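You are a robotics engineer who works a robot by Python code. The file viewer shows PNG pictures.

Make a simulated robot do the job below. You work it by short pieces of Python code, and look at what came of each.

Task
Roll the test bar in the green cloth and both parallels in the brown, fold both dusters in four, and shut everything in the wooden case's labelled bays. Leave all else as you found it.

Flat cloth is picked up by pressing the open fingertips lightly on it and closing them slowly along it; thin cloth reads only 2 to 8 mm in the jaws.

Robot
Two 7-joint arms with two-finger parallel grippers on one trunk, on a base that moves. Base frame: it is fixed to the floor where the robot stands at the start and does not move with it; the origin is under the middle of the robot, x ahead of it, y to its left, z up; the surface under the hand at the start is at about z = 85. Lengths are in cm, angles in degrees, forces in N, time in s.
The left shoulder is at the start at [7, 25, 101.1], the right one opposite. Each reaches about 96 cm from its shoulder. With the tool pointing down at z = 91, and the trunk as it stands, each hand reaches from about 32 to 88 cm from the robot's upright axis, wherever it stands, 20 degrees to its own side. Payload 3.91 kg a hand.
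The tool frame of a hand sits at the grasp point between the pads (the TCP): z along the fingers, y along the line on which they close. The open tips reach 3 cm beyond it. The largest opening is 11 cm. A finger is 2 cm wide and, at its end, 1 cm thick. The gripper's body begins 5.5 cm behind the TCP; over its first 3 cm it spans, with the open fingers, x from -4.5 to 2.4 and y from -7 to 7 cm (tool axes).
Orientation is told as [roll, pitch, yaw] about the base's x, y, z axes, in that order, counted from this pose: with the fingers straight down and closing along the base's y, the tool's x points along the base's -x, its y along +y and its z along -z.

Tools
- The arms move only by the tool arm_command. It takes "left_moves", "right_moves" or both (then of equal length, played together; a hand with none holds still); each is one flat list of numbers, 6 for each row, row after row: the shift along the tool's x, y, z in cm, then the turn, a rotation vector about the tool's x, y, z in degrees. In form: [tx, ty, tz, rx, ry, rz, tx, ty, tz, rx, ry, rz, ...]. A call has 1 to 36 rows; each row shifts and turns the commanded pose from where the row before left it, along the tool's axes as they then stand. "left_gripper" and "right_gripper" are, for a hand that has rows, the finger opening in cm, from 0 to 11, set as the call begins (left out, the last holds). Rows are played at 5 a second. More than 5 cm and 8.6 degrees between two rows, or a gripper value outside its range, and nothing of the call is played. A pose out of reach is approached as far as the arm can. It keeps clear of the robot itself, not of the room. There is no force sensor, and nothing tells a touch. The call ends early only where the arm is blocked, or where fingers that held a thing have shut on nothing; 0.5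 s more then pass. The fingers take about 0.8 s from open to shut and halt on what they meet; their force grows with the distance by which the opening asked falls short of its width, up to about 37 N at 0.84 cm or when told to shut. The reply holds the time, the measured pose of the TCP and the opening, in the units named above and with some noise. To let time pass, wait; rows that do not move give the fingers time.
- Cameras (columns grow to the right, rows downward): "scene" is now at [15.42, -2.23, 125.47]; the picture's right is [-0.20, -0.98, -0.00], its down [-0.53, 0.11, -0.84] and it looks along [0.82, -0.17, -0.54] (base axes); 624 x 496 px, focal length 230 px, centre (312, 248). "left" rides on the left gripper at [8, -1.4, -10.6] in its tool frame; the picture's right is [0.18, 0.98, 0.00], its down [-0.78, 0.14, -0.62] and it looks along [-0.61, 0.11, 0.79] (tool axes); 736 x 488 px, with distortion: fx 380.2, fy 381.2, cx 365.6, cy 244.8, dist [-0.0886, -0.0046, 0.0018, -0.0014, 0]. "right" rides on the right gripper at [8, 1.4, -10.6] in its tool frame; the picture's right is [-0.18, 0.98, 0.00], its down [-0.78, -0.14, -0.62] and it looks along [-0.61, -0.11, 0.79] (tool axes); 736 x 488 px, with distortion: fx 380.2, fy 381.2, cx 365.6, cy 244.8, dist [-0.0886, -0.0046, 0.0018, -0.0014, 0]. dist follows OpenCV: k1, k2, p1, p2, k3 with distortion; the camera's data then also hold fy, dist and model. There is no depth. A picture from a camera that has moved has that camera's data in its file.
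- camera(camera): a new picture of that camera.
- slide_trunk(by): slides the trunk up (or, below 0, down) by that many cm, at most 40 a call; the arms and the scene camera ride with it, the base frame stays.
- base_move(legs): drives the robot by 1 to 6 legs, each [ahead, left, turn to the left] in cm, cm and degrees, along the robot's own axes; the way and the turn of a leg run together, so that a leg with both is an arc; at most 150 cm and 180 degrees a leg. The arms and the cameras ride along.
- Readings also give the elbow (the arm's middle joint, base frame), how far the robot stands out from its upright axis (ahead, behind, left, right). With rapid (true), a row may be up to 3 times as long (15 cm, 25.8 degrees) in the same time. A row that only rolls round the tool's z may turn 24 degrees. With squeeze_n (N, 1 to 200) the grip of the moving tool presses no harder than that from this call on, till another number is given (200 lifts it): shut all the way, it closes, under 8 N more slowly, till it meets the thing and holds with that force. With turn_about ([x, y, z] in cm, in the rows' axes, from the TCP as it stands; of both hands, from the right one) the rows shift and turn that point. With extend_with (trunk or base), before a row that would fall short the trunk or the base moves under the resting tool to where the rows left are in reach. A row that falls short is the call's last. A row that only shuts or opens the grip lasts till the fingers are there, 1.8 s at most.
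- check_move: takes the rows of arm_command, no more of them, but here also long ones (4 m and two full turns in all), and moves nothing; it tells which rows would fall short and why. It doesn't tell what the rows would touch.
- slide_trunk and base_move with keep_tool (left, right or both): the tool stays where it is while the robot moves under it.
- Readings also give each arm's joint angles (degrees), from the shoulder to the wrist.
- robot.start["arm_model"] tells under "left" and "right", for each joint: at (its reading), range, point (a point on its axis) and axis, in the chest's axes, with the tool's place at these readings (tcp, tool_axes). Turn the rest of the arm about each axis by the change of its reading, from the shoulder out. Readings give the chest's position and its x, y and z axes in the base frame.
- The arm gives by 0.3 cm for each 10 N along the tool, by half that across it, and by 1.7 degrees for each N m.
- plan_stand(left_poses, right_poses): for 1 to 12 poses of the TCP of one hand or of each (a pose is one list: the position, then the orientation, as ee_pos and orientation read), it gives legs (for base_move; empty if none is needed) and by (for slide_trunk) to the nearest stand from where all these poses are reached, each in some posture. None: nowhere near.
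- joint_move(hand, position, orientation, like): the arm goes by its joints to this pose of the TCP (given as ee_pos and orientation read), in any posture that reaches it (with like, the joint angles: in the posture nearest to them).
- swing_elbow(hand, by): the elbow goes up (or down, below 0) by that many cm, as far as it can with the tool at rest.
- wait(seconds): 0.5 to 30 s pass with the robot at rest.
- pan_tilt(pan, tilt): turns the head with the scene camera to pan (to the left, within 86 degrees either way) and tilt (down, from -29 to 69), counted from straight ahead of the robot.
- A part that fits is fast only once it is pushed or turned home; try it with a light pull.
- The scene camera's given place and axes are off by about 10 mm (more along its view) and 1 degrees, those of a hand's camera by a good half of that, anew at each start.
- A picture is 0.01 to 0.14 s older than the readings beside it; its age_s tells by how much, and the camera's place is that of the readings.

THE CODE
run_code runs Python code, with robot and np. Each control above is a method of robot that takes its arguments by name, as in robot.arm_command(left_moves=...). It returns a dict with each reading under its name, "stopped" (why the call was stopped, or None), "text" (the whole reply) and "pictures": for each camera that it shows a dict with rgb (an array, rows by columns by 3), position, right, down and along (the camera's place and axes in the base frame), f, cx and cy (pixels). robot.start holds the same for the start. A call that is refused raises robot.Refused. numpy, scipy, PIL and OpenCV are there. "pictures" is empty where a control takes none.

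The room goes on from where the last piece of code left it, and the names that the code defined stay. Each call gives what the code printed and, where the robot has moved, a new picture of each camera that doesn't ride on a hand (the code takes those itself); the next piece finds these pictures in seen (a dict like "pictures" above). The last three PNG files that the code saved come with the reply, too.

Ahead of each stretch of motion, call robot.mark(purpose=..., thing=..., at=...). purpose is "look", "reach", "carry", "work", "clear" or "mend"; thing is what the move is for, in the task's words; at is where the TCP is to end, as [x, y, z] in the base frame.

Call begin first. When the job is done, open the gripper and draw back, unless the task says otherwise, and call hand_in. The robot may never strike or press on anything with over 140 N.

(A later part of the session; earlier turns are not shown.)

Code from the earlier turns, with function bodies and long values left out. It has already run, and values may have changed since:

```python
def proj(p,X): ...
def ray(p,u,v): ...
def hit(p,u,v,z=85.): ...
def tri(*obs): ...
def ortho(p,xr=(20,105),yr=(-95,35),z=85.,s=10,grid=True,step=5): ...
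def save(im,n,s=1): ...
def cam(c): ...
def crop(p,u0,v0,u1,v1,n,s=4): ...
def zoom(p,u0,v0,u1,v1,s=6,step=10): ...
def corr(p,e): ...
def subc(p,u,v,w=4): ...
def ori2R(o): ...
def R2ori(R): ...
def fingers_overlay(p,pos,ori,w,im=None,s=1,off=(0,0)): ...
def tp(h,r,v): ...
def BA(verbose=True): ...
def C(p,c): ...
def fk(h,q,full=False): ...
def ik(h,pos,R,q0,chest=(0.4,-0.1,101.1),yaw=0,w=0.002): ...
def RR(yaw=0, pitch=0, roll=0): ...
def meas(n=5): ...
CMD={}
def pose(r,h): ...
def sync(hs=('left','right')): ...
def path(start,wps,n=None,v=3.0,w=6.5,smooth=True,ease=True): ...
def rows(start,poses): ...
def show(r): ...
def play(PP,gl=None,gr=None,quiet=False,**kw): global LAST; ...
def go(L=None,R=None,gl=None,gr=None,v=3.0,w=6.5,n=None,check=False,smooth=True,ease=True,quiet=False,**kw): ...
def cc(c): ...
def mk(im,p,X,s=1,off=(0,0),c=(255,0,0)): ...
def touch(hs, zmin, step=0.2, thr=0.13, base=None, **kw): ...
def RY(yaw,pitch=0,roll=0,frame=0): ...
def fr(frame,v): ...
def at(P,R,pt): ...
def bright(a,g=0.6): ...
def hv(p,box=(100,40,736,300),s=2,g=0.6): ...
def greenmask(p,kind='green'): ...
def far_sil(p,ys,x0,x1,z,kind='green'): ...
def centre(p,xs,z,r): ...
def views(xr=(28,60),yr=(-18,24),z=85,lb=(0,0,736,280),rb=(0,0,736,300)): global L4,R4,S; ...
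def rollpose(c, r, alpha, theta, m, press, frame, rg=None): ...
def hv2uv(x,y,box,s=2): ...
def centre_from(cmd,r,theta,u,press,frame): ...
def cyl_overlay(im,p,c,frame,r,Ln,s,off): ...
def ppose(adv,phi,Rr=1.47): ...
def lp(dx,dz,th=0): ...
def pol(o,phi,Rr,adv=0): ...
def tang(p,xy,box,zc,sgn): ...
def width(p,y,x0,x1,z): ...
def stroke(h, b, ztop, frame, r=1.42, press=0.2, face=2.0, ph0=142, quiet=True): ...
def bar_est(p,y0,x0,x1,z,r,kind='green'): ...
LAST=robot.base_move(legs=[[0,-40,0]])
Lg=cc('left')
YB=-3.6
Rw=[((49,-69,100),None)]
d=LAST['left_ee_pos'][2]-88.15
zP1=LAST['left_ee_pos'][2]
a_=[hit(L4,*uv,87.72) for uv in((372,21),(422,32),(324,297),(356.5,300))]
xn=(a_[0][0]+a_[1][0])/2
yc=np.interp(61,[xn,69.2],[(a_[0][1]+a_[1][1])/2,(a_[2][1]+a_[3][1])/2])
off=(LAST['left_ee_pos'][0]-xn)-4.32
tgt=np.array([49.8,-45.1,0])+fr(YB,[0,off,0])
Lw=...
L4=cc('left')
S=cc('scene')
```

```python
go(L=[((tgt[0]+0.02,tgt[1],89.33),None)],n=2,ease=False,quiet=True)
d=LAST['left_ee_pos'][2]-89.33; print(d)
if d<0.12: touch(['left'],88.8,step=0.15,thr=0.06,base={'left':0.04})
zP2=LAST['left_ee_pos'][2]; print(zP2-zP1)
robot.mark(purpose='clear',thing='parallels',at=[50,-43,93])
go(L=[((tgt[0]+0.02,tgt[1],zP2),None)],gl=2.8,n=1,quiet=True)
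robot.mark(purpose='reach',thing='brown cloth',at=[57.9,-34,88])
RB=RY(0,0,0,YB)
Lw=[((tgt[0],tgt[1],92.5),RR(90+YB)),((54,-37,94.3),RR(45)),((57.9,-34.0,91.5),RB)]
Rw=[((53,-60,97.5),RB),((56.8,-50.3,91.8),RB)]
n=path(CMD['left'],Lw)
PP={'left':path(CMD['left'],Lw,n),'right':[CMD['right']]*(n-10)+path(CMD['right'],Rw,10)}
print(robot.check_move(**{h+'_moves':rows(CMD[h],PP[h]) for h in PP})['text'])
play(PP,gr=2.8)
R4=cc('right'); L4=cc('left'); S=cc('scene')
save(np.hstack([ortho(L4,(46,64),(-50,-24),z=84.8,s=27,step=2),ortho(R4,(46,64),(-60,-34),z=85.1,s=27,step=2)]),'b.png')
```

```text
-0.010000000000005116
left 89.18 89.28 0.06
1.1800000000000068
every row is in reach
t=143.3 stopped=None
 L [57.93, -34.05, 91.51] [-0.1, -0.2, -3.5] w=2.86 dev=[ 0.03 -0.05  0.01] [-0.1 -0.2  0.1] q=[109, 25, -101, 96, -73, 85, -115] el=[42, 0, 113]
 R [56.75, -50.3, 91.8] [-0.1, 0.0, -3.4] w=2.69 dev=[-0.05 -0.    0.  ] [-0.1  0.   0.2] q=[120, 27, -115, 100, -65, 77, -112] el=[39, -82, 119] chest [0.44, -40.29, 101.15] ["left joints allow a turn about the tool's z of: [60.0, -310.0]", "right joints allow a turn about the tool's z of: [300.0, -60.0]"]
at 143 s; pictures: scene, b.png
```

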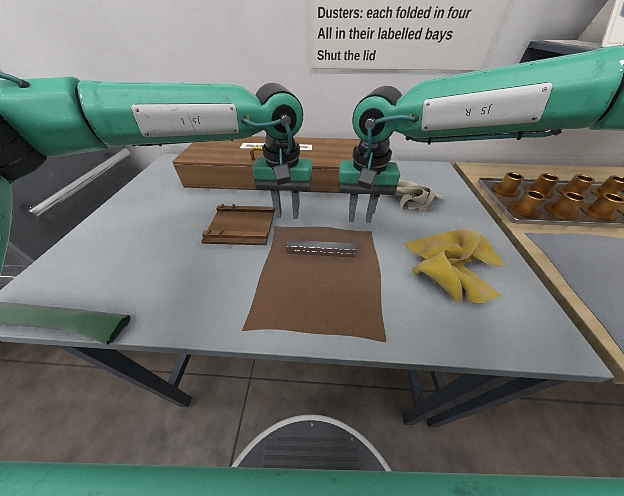

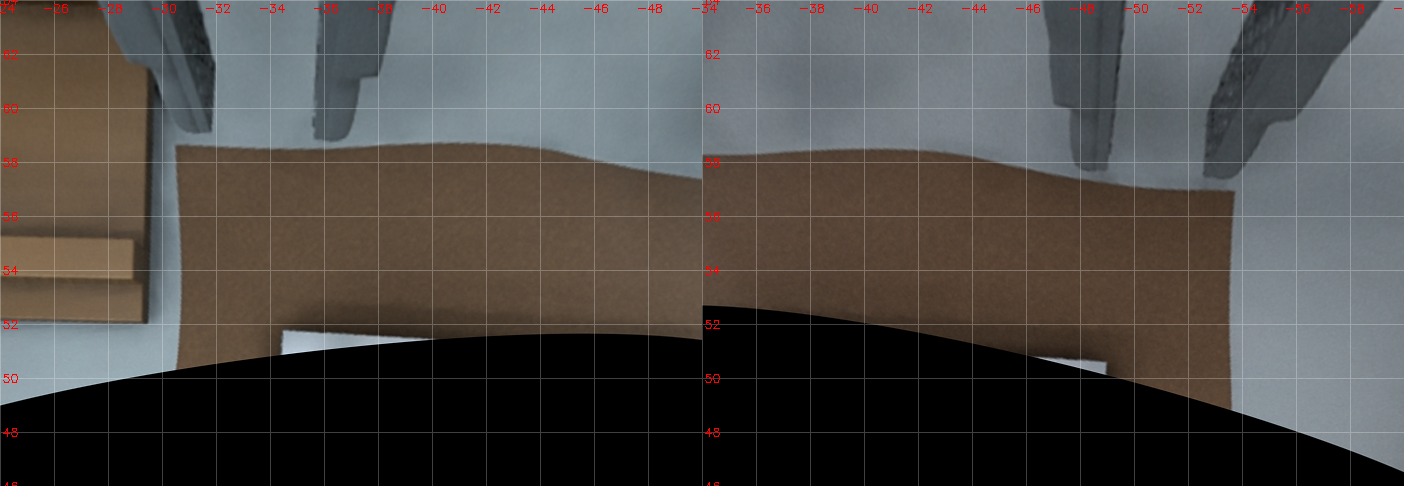

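```python
def press_down(tg,want=0.17,zmin=87.2,v=1.0):
    # tg: {hand:(pos,R)} a little below the expected contact; tops up the pressure if there is none yet
    base={h:LAST[h+'_ee_pos'][2]-CMD[h][0][2] for h in tg}
    go(**{('L' if h=='left' else 'R'):[tg[h]] for h in tg},v=v,quiet=True)
    for it in range(5):
        d={h:LAST[h+'_ee_pos'][2]-CMD[h][0][2]-base[h] for h in tg}; print({h:(round(d[h],2),LAST[h+'_ee_pos'][2]) for h in tg})
        low=[h for h in tg if d[h]<0.09 and CMD[h][0][2]>zmin]
        if not low: break
        go(**{('L' if h=='left' else 'R'):[(CMD[h][0]-[0,0,0.18],None)] for h in low},n=1,quiet=True)
    return {h:d[h]-want for h in tg}
ex=press_down({'left':((58.07,-34.0,87.62),RB),'right':((56.75,-50.2,88.0),RB)})
robot.mark(purpose='work',thing='brown cloth',at=[58,-34.5,87.8])
r=go(L=[(CMD['left'][0]+fr(YB,[0,-0.5,ex['left']]),None)],R=[(CMD['right'][0]+fr(YB,[0,0.5,ex['right']]),None)],gl=0,gr=0,n=5,ease=False,squeeze_n=7)
R4=cc('right'); L4=cc('left')
save(np.hstack([hv(L4,(200,0,560,280),2),hv(R4,(180,0,540,280),2)]),'a.png')
```

```text
{'left': (np.float64(0.16), 87.79), 'right': (np.float64(0.18), 88.18)}
t=146.2 stopped=None
 L [58.06, -34.55, 87.77] [-0.2, 0.0, -3.5] w=0.67 dev=[ 0.02 -0.05  0.16] [-0.2  0.   0.1] q=[106, 24, -103, 96, -76, 83, -114] el=[43, -1, 111]
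 R [56.76, -49.6, 88.19] [0.1, 0.1, -3.5] w=0.9 dev=[-0.02  0.1   0.18] [0.1 0.1 0.1] q=[118, 26, -116, 101, -67, 73, -111] el=[40, -81, 117] chest [0.35, -40.28, 101.05] ["left joints allow a turn about the tool's z of: [60.0, -310.0]", "right joints allow a turn about the tool's z of: [300.0, -60.0]"]
at 146 s; pictures: scene, a.png
```

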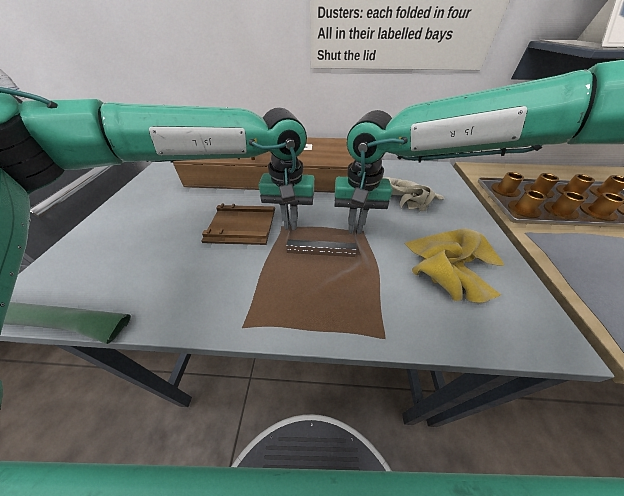

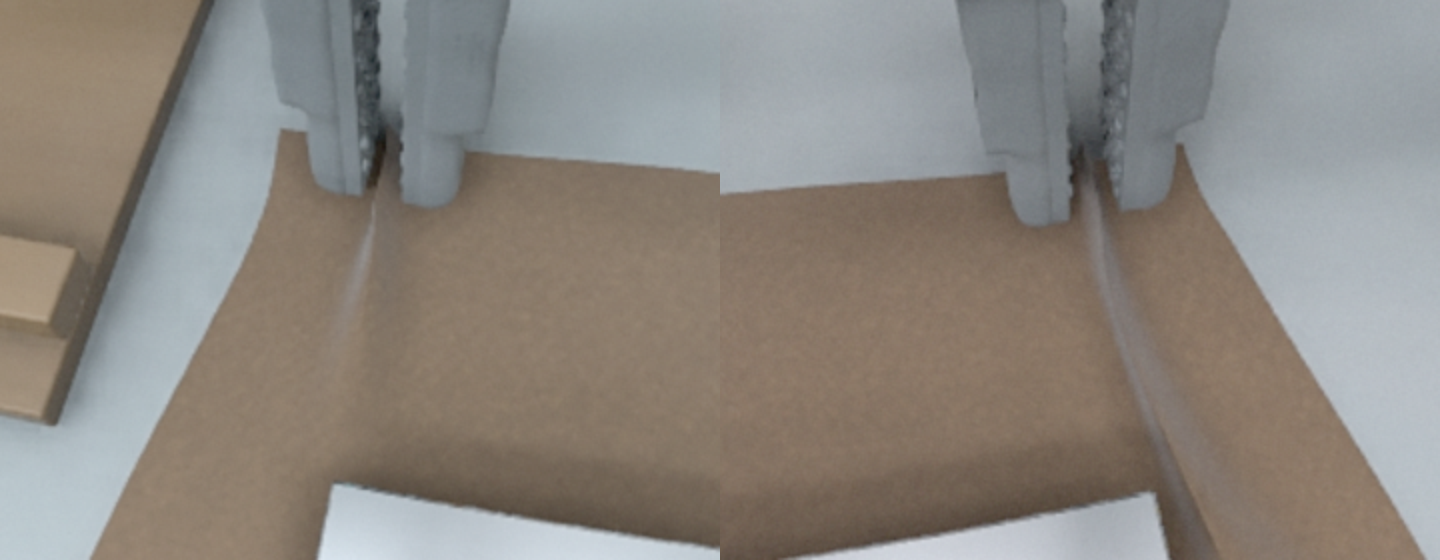

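```python
r=go(L=[],R=[],gl=0,gr=0,n=1,squeeze_n=20,quiet=True); print(r['left_width'],r['right_width'])
assert 0.08<r['left_width']<0.45 and 0.08<r['right_width']<0.45
def wrap_arc(ell,Hs,Ws,sgn,end_deg,n_end=0):
    # point path (dx from the first bottom corner, dz) of an edge at free length ell wound over a box; sgn=+1: starts on the far side
    pts=[(ell*np.cos(a),ell*np.sin(a)) for a in np.radians([8,35,62,90])]
    l2=ell-Hs; pts+=[(l2*np.cos(a),Hs+l2*np.sin(a)) for a in np.radians(np.linspace(90,end_deg,4)[1:])]
    return [(sgn*x,z) for x,z in pts]
W={}
for h,xf,zg in(('left',51.45,84.79),('right',50.35,85.19)):
    Pn=CMD[h][0]+CMD[h][1]@np.array([1,0,3]); ell=(Pn[0]-xf)/np.cos(np.radians(YB))
    c=Pn+fr(YB,[-ell,0,0]); c[2]=zg; print(h,ell)
    pts=wrap_arc(ell-0.2,2.42,2.0,1,172); pit=np.linspace(-3,-40,len(pts))
    W[h]=[at(c+fr(YB,[dx,0,dz]),RY(0,p,0,YB),[1,0,3]) for (dx,dz),p in zip(pts,pit)]
robot.mark(purpose='work',thing='brown cloth',at=W['right'][-1][0].round(1).tolist())
r=go(L=W['left'],R=W['right'],v=1.2)
views(xr=(26,64),yr=(-62,-22),lb=(0,20,736,320),rb=(0,20,736,320))
```

```text
0.17 0.17
left 5.601631552104132
right 5.444111241282133
t=150.5 stopped=None
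 L [47.31, -33.87, 90.61] [-0.1, -39.9, -3.9] w=0.17 dev=[-0.03 -0.04  0.04] [-0.1  0.1 -0.4] q=[118, 28, -108, 135, -116, 79, -72] el=[39, 2, 117]
 R [46.39, -48.94, 90.86] [0.4, -40.0, -3.8] w=0.17 dev=[-0.01  0.11 -0.08] [ 0.3 -0.   0.1] q=[132, 23, -121, 137, -111, 70, -60] el=[35, -79, 126] chest [0.35, -40.27, 101.15] ["left joints allow a turn about the tool's z of: [130.0, -270.0]", "right joints allow a turn about the tool's z of: [250.0, -130.0]"]
at 151 s; pictures: scene, a.png, b.png
```

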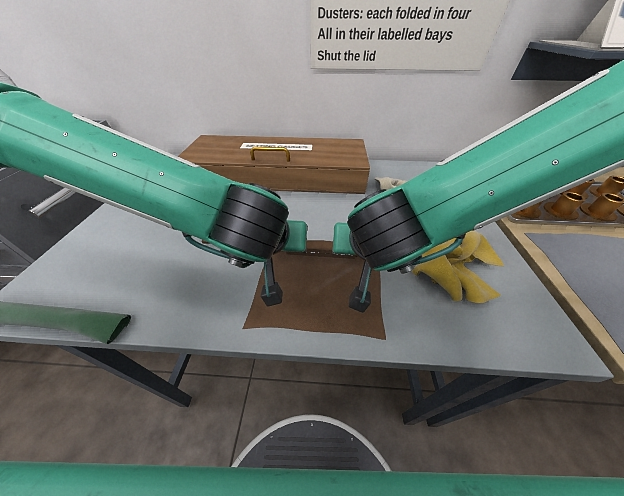

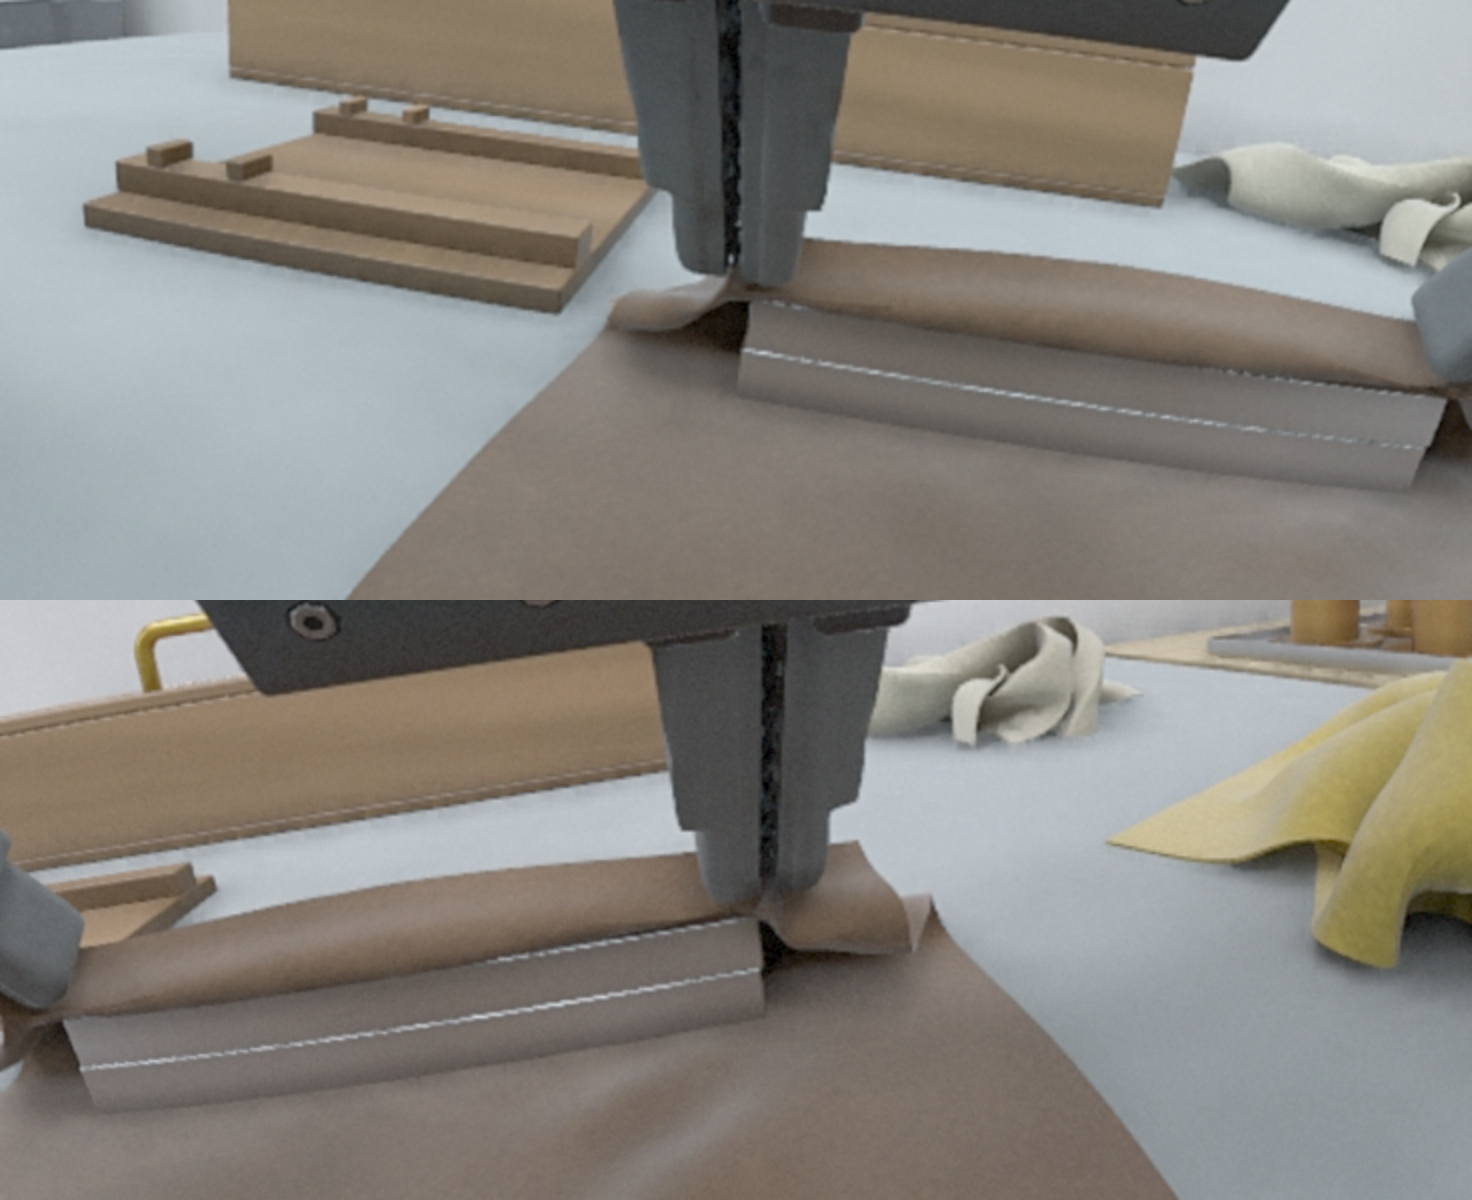

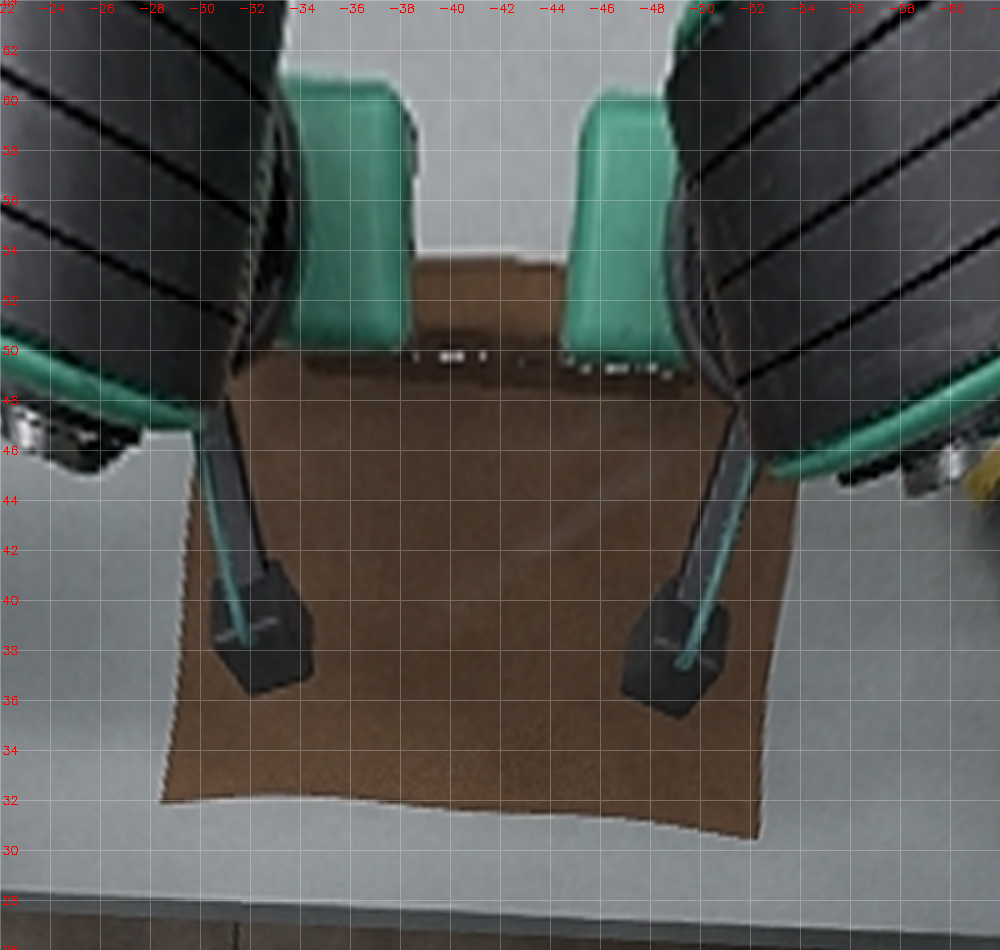

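```python
go(L=[(CMD['left'][0]+fr(YB,[-0.25,0,-0.35]),None)],R=[(CMD['right'][0]+fr(YB,[-0.25,0,-0.35]),None)],n=2,ease=False,quiet=True)
robot.mark(purpose='clear',thing='brown cloth',at=[45.5,-49,92])
go(L=[],R=[],gl=2.8,gr=2.8,n=1,quiet=True)
robot.mark(purpose='reach',thing='brown cloth',at=[31.6,-48.4,88])
Lw=[(CMD['left'][0]+[-1.3,0,1.0],RY(0,-35,0,YB)),((41.5,-33.4,93),RY(0,-18,0,YB)),((32.7,-32.4,91.3),RB)]
Rw=[(CMD['right'][0]+[-1.3,0,1.0],RY(0,-35,0,YB)),((40.5,-48.6,93.3),RY(0,-18,0,YB)),((31.5,-48.4,91.6),RB)]
go(L=Lw,R=Rw,check=True)
go(L=Lw,R=Rw,v=2.2)
R4=cc('right'); L4=cc('left'); S=cc('scene')
save(np.vstack([hv(L4,(0,0,736,320),2),hv(R4,(0,0,736,320),2)]),'a.png')
save(np.hstack([ortho(L4,(24,42),(-48,-22),z=84.8,s=27,step=2),ortho(R4,(24,42),(-58,-32),z=85.1,s=27,step=2)]),'b.png')
```

```text
8 rows; every row is in reach
t=154.5 stopped=None
 L [32.73, -32.35, 91.28] [0.0, -0.1, -3.7] w=2.77 dev=[ 0.03  0.05 -0.02] [-0.  -0.1 -0.1] q=[117, 31, -97, 137, -69, 78, -81] el=[38, 4, 117]
 R [31.45, -48.45, 91.57] [0.1, -0.1, -3.4] w=2.77 dev=[-0.05 -0.05 -0.03] [ 0.1 -0.1  0.2] q=[132, 28, -109, 139, -62, 66, -78] el=[34, -83, 125] chest [0.32, -40.27, 101.13] ["left joints allow a turn about the tool's z of: [100.0, -310.0]", "right joints allow a turn about the tool's z of: [300.0, -100.0]"]
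at 154 s; pictures: scene, a.png, b.png
```

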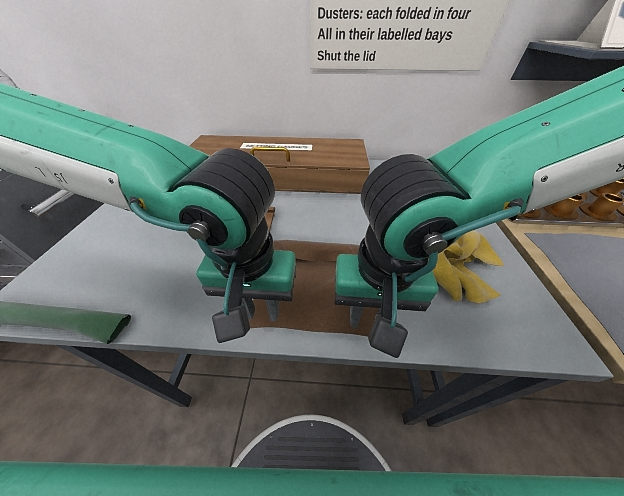

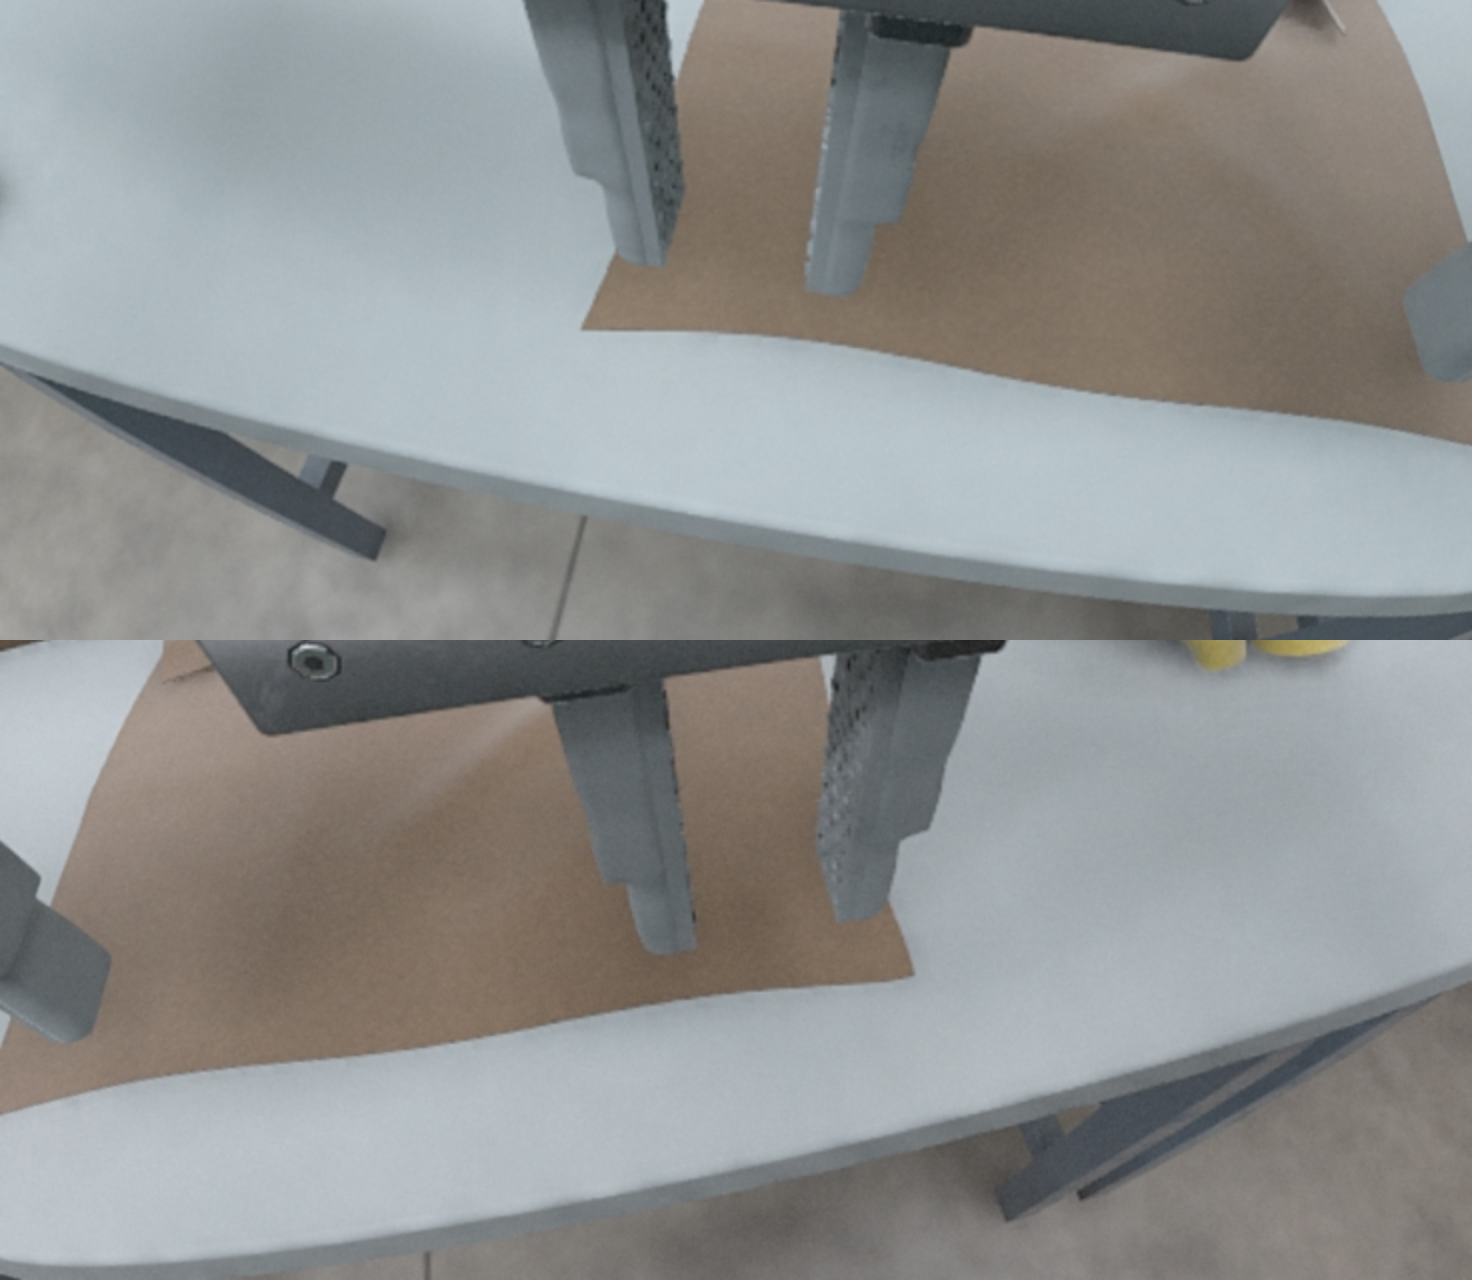

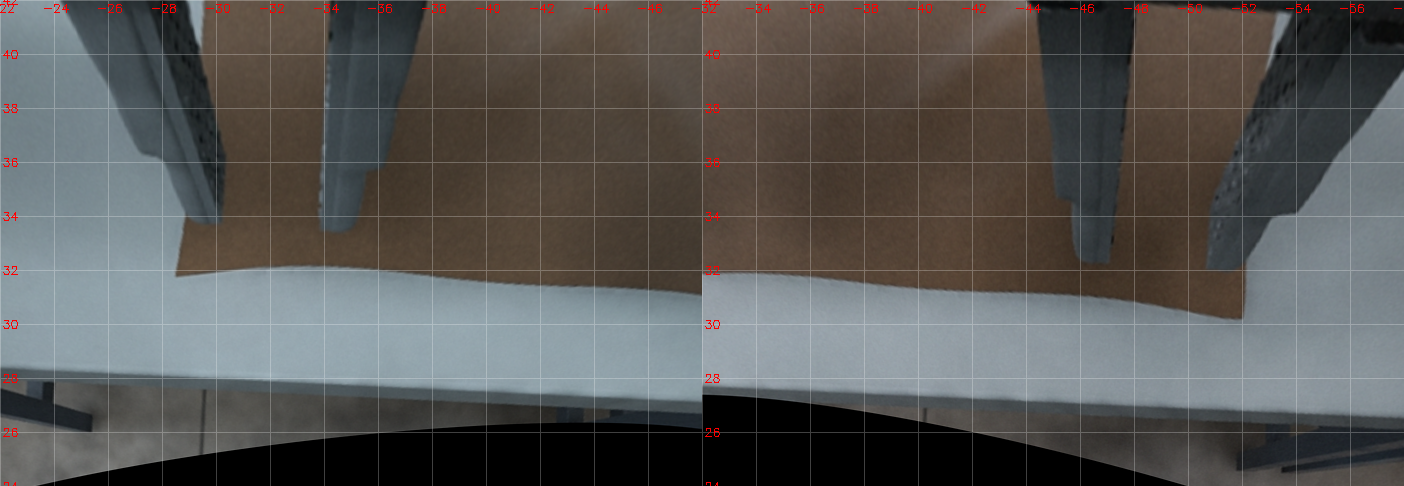

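```python
ex=press_down({'left':((32.52,-32.0,87.62),RB),'right':((31.25,-48.6,87.95),RB)})
zg={h:LAST[h+'_ee_pos'][2]-3 for h in('left','right')}
robot.mark(purpose='work',thing='brown cloth',at=[32.5,-32.5,87.8])
r=go(L=[(CMD['left'][0]+fr(YB,[0,-0.7,ex['left']]),None)],R=[(CMD['right'][0]+fr(YB,[0,0.7,ex['right']]),None)],gl=0,gr=0,n=5,ease=False,squeeze_n=7.5,quiet=True); print(r['left_width'],r['right_width'])
r=go(L=[],R=[],gl=0,gr=0,n=1,squeeze_n=20,quiet=True); print(r['left_width'],r['right_width'])
assert 0.08<r['left_width']<0.45 and 0.08<r['right_width']<0.45
W={}
for h,xn_ in(('left',49.5),('right',48.45)):
    Pn=CMD[h][0]+CMD[h][1]@np.array([-1,0,3]); ell=(xn_-Pn[0])/np.cos(np.radians(YB))
    c=Pn+fr(YB,[ell,0,0]); c[2]=zg[h]; print(h,ell)
    e=ell-0.5; pts=[(-e*np.cos(a),e*np.sin(a)) for a in np.radians([8,28,50,72])]+[(0,e)]
    e=ell-0.35-2.5; pts+=[(e*np.sin(a),2.5+e*np.cos(a)) for a in np.radians([22,45,68,85])]
    pit=np.linspace(1,30,len(pts))
    W[h]=[at(c+fr(YB,[dx,0,dz]),RY(0,p,0,YB),[-1,0,3]) for (dx,dz),p in zip(pts,pit)]
robot.mark(purpose='work',thing='brown cloth',at=W['right'][-1][0].round(1).tolist())
go(L=W['left'],R=W['right'],v=2.2,check=True)
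r=go(L=W['left'],R=W['right'],v=2.2)
views(xr=(36,74),yr=(-62,-22),lb=(0,0,736,320),rb=(0,0,736,320))
```

```text
{'left': (np.float64(0.32), 87.92), 'right': (np.float64(0.25), 88.17)}
1.04 0.59
0.17 0.17
left 16.057612665825545
right 16.189967109746092
25 rows; every row is in reach
t=163.0 stopped=None
 L [63.24, -34.73, 91.75] [-0.3, 29.7, -3.7] w=0.17 dev=[-0.02 -0.09  0.08] [-0.3 -0.3  0. ] q=[103, 12, -103, 61, -52, 108, -133] el=[46, -9, 110]
 R [62.35, -49.85, 91.98] [0.5, 30.2, -3.4] w=0.17 dev=[0.   0.   0.05] [ 0.4  0.2 -0.1] q=[107, 17, -110, 67, -46, 103, -130] el=[44, -76, 112] chest [0.53, -40.3, 101.09] ["left joints allow a turn about the tool's z of: [40.0, -320.0]", "right joints allow a turn about the tool's z of: [320.0, -50.0]"]
at 163 s; pictures: scene, a.png, b.png
```

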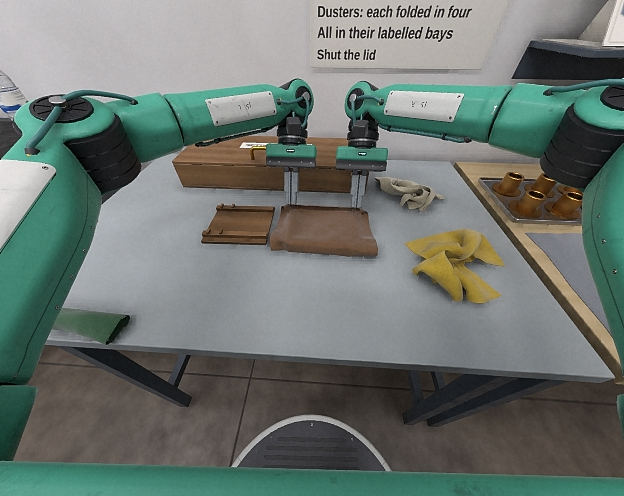

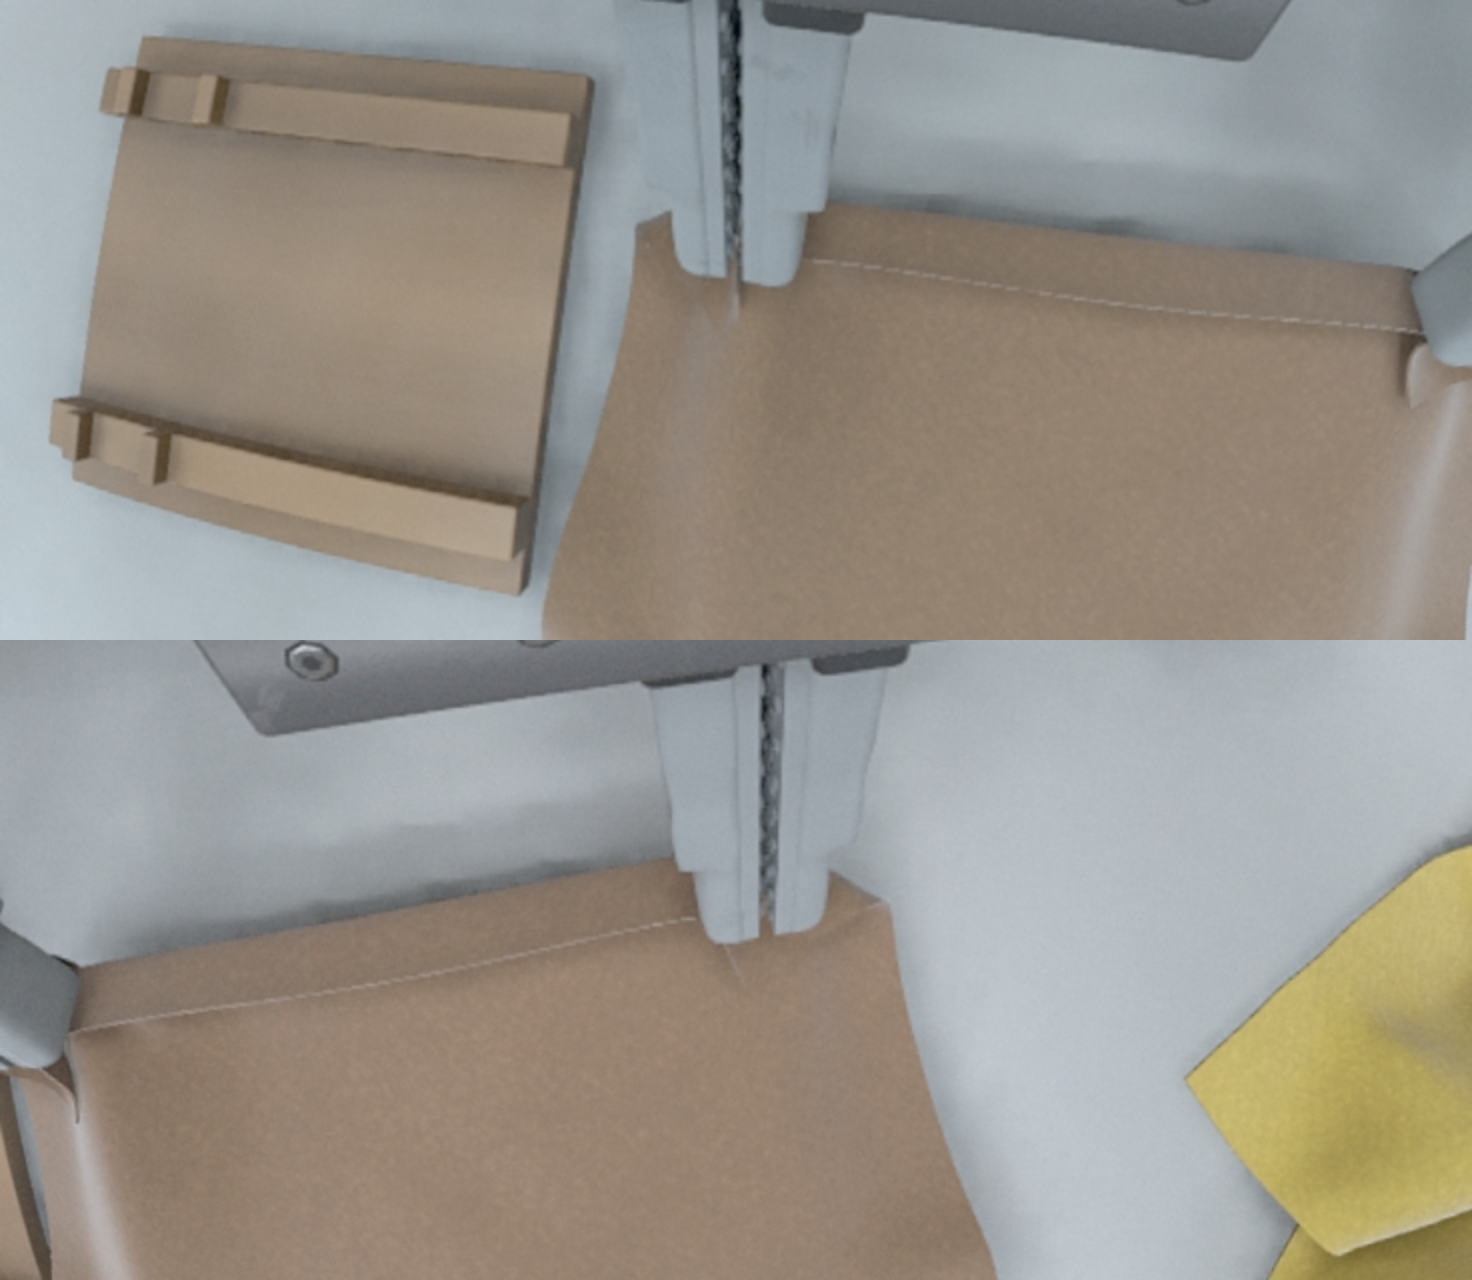

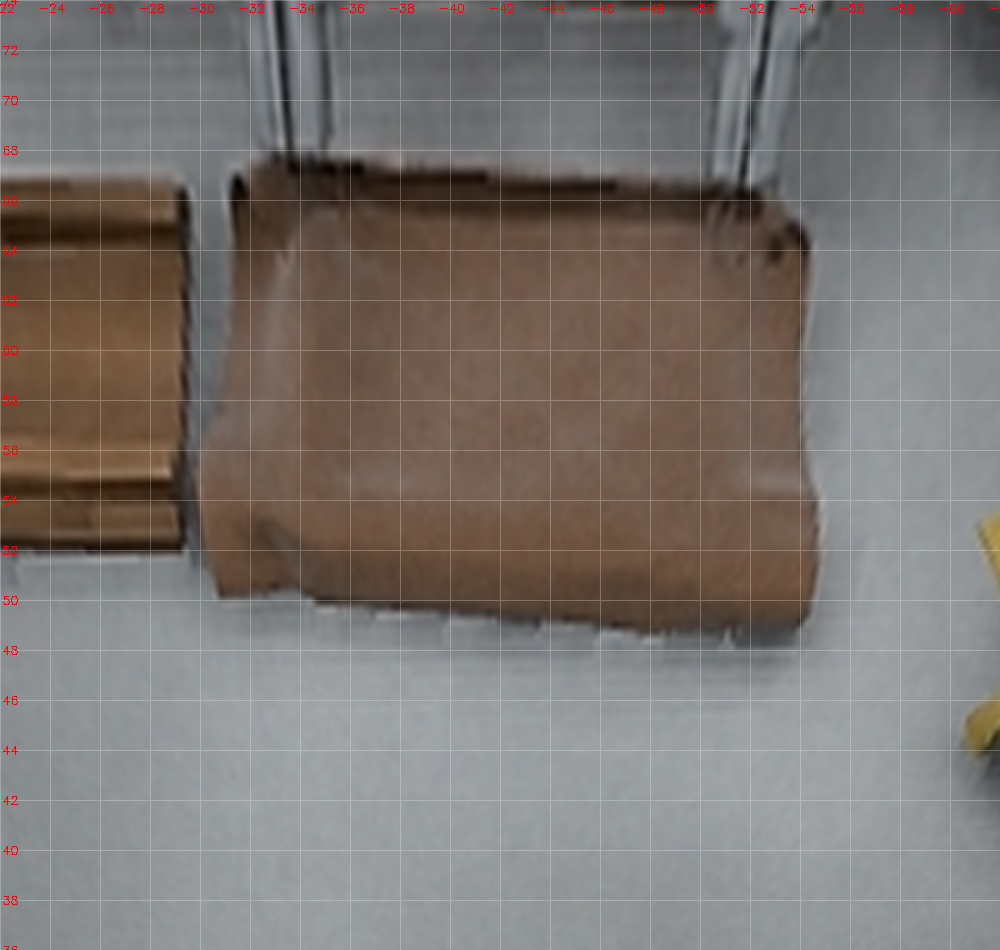

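```python
S=cc('scene'); L4=cc('left'); R4=cc('right')
save(S['rgb'],'a.png',2)
save(np.vstack([hv(L4,(0,0,736,488),1.5),hv(R4,(0,0,736,488),1.5)]),'b.png')
save(ortho(S,(26,100),(-90,20),z=85,s=12,step=5),'c.png')
```

```text
at 163 s; pictures: a.png, b.png, c.png
```

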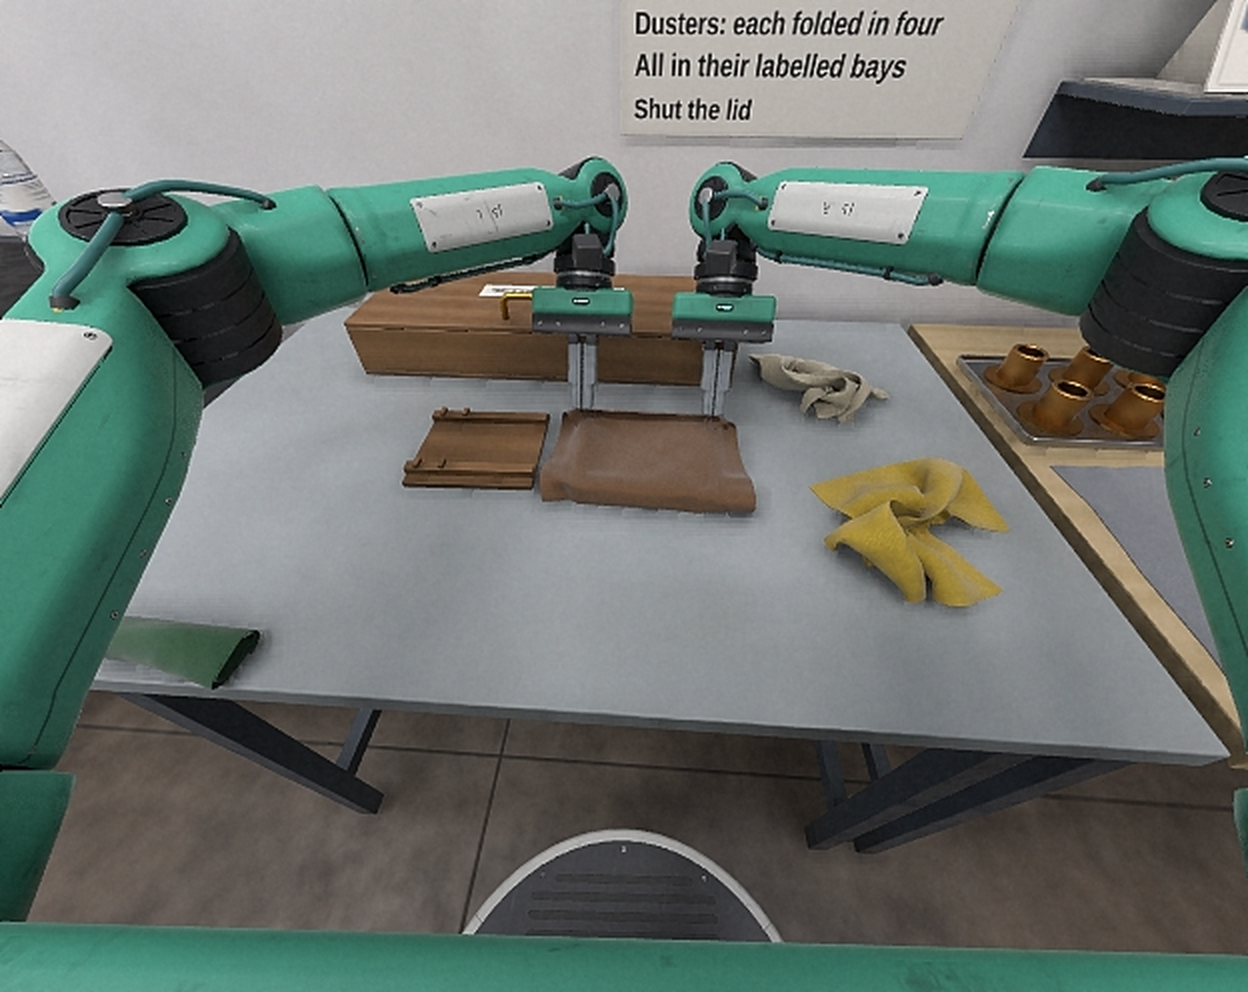

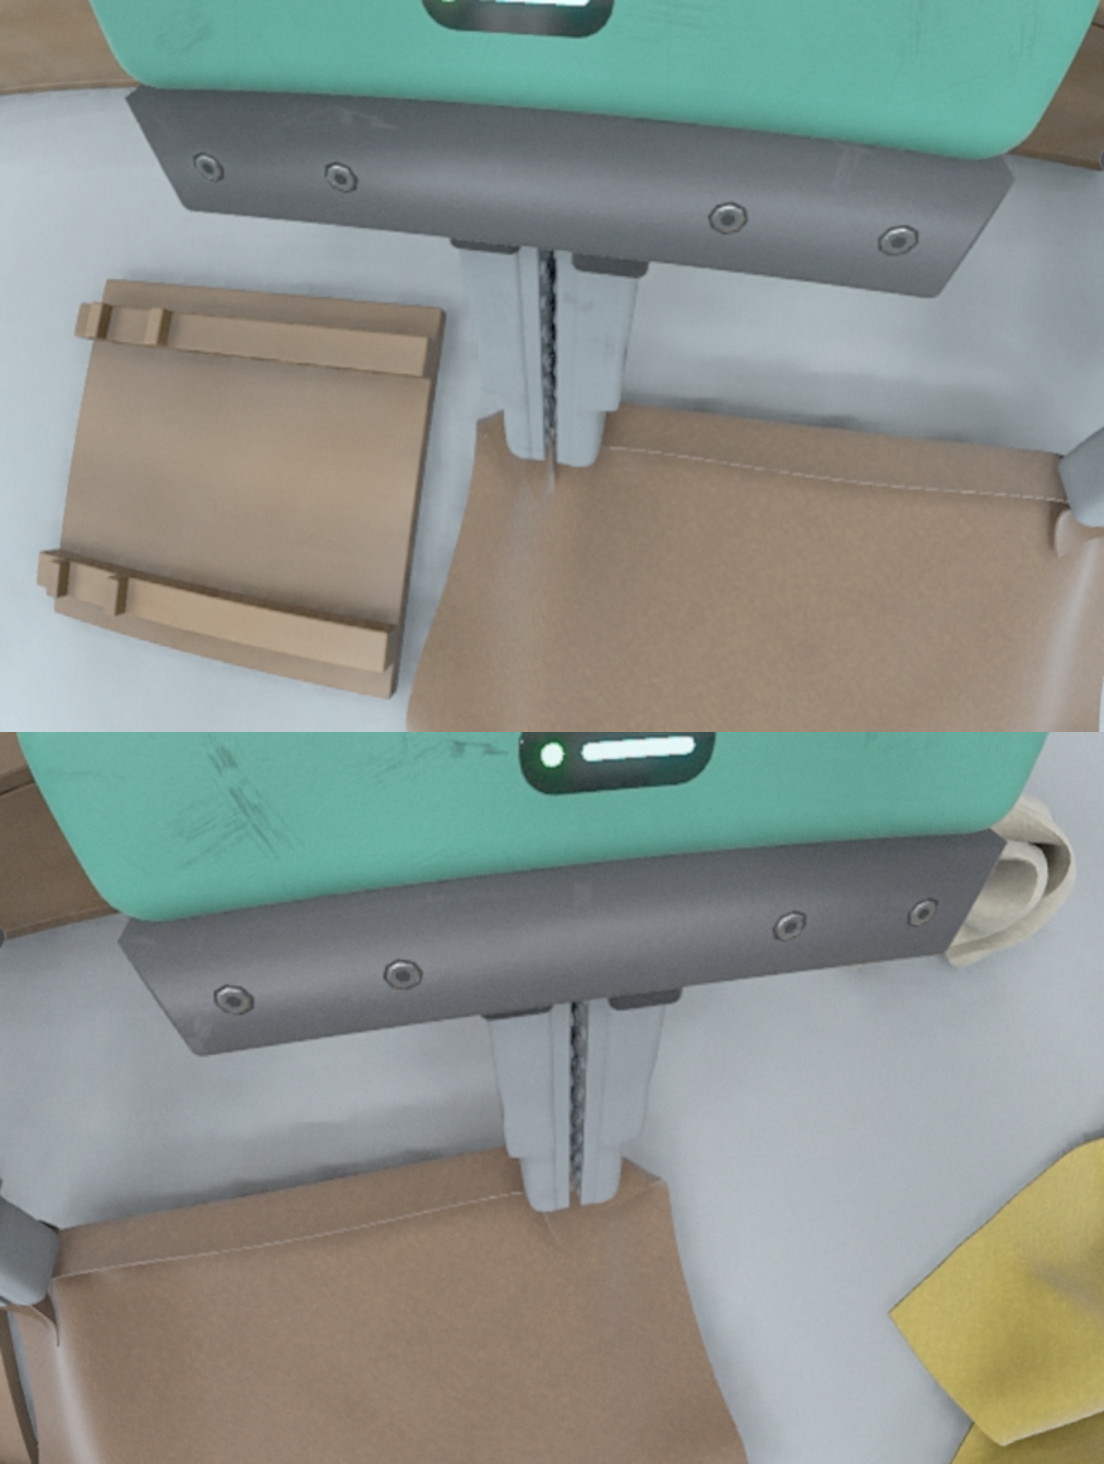

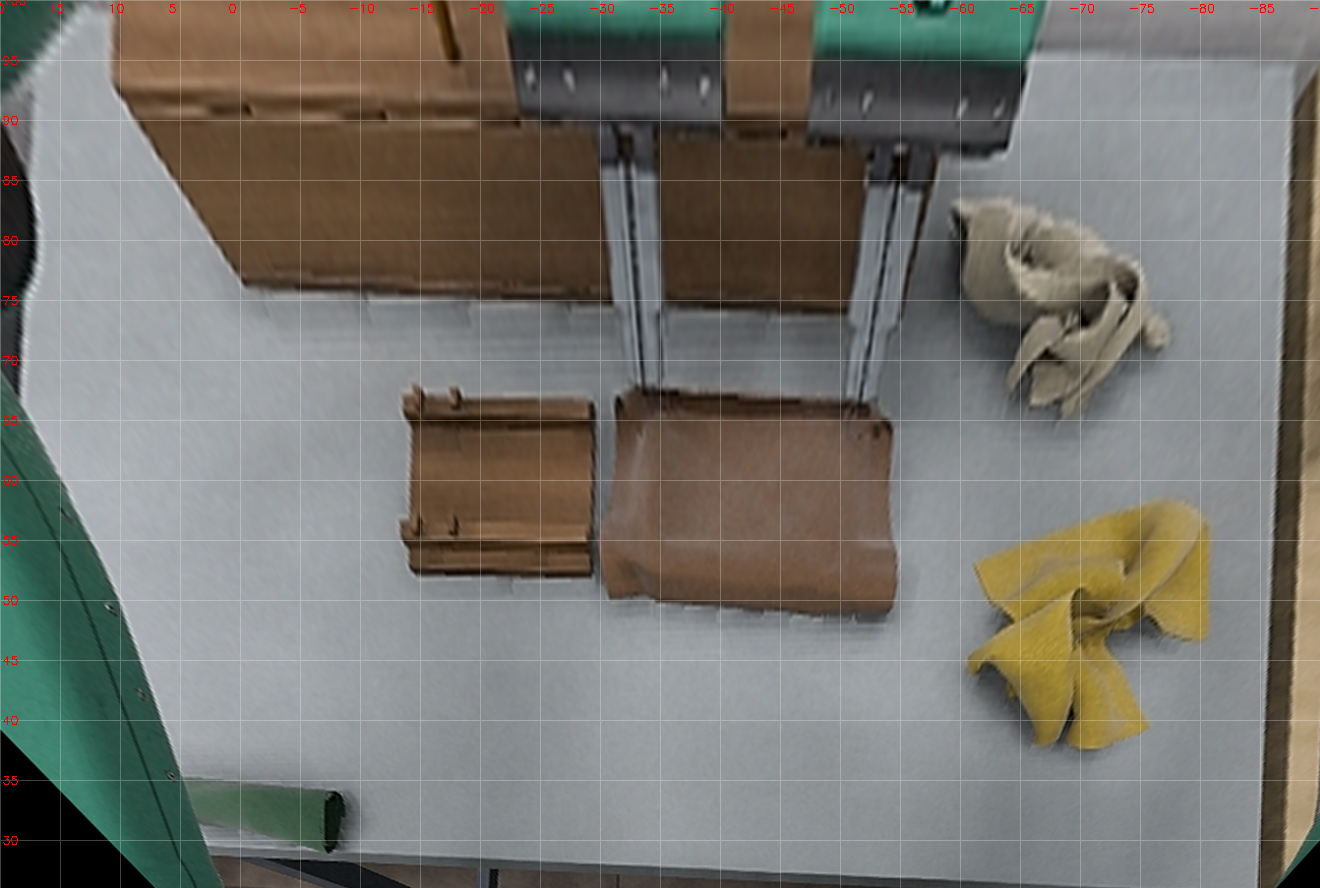

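```python
robot.mark(purpose='work',thing='brown cloth',at=[62.4,-34.6,88.8])
d=fr(YB,[-0.9,0,-3.0])
go(L=[(CMD['left'][0]+d,None)],R=[(CMD['right'][0]+d,None)],v=1.5,quiet=True)
robot.mark(purpose='clear',thing='brown cloth',at=[63.5,-34.7,93])
go(L=[],R=[],gl=2.8,gr=2.8,n=2,quiet=True)
RL=RY(90,0,0,YB)
pl,pr=CMD['left'][0].copy(),CMD['right'][0].copy()
robot.mark(purpose='reach',thing='parallels in the brown cloth',at=[50,-41.9,96])
go(L=[(pl+fr(YB,[1.2,0,2.5]),None),(pl+[-1.5,-1,7],RY(15,18,0,YB)),([50,-41.9,96],RL)],
   R=[(pr+fr(YB,[1.2,0,2.5]),None),(pr+[-1.5,-5,8],RY(0,20,0,YB)),([50,-66,101],RY(0,0,0,YB))],gl=2.8,gr=2.8,v=3.2,w=7)
S=cc('scene'); L4=cc('left'); R4=cc('right')
save(np.vstack([hv(L4,(0,0,736,488),1.5),hv(R4,(0,0,736,488),1.5)]),'a.png')
save(ortho(S,(36,70),(-62,-22),z=85,s=28,step=2),'b.png')
save(ortho(L4,(40,68),(-58,-26),z=87.6,s=30,step=2),'c.png')
```

```text
t=169.5 stopped=None
 L [49.97, -41.97, 95.99] [0.1, -0.1, 86.4] w=2.77 dev=[-0.03 -0.07 -0.01] [0.1 0.1 0. ] q=[129, 13, -115, 101, -53, 72, -20] el=[38, -8, 126]
 R [50.0, -65.96, 100.94] [0.0, 0.0, -3.4] w=2.77 dev=[ 0.    0.04 -0.06] [0.  0.  0.2] q=[130, 52, -110, 112, -64, 93, -120] el=[28, -95, 118] chest [0.37, -40.37, 101.07] ["left joints allow a turn about the tool's z of: [160.0, -220.0]", "right joints allow a turn about the tool's z of: [300.0, -50.0]"]
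at 170 s; pictures: scene, a.png, b.png, c.png
```

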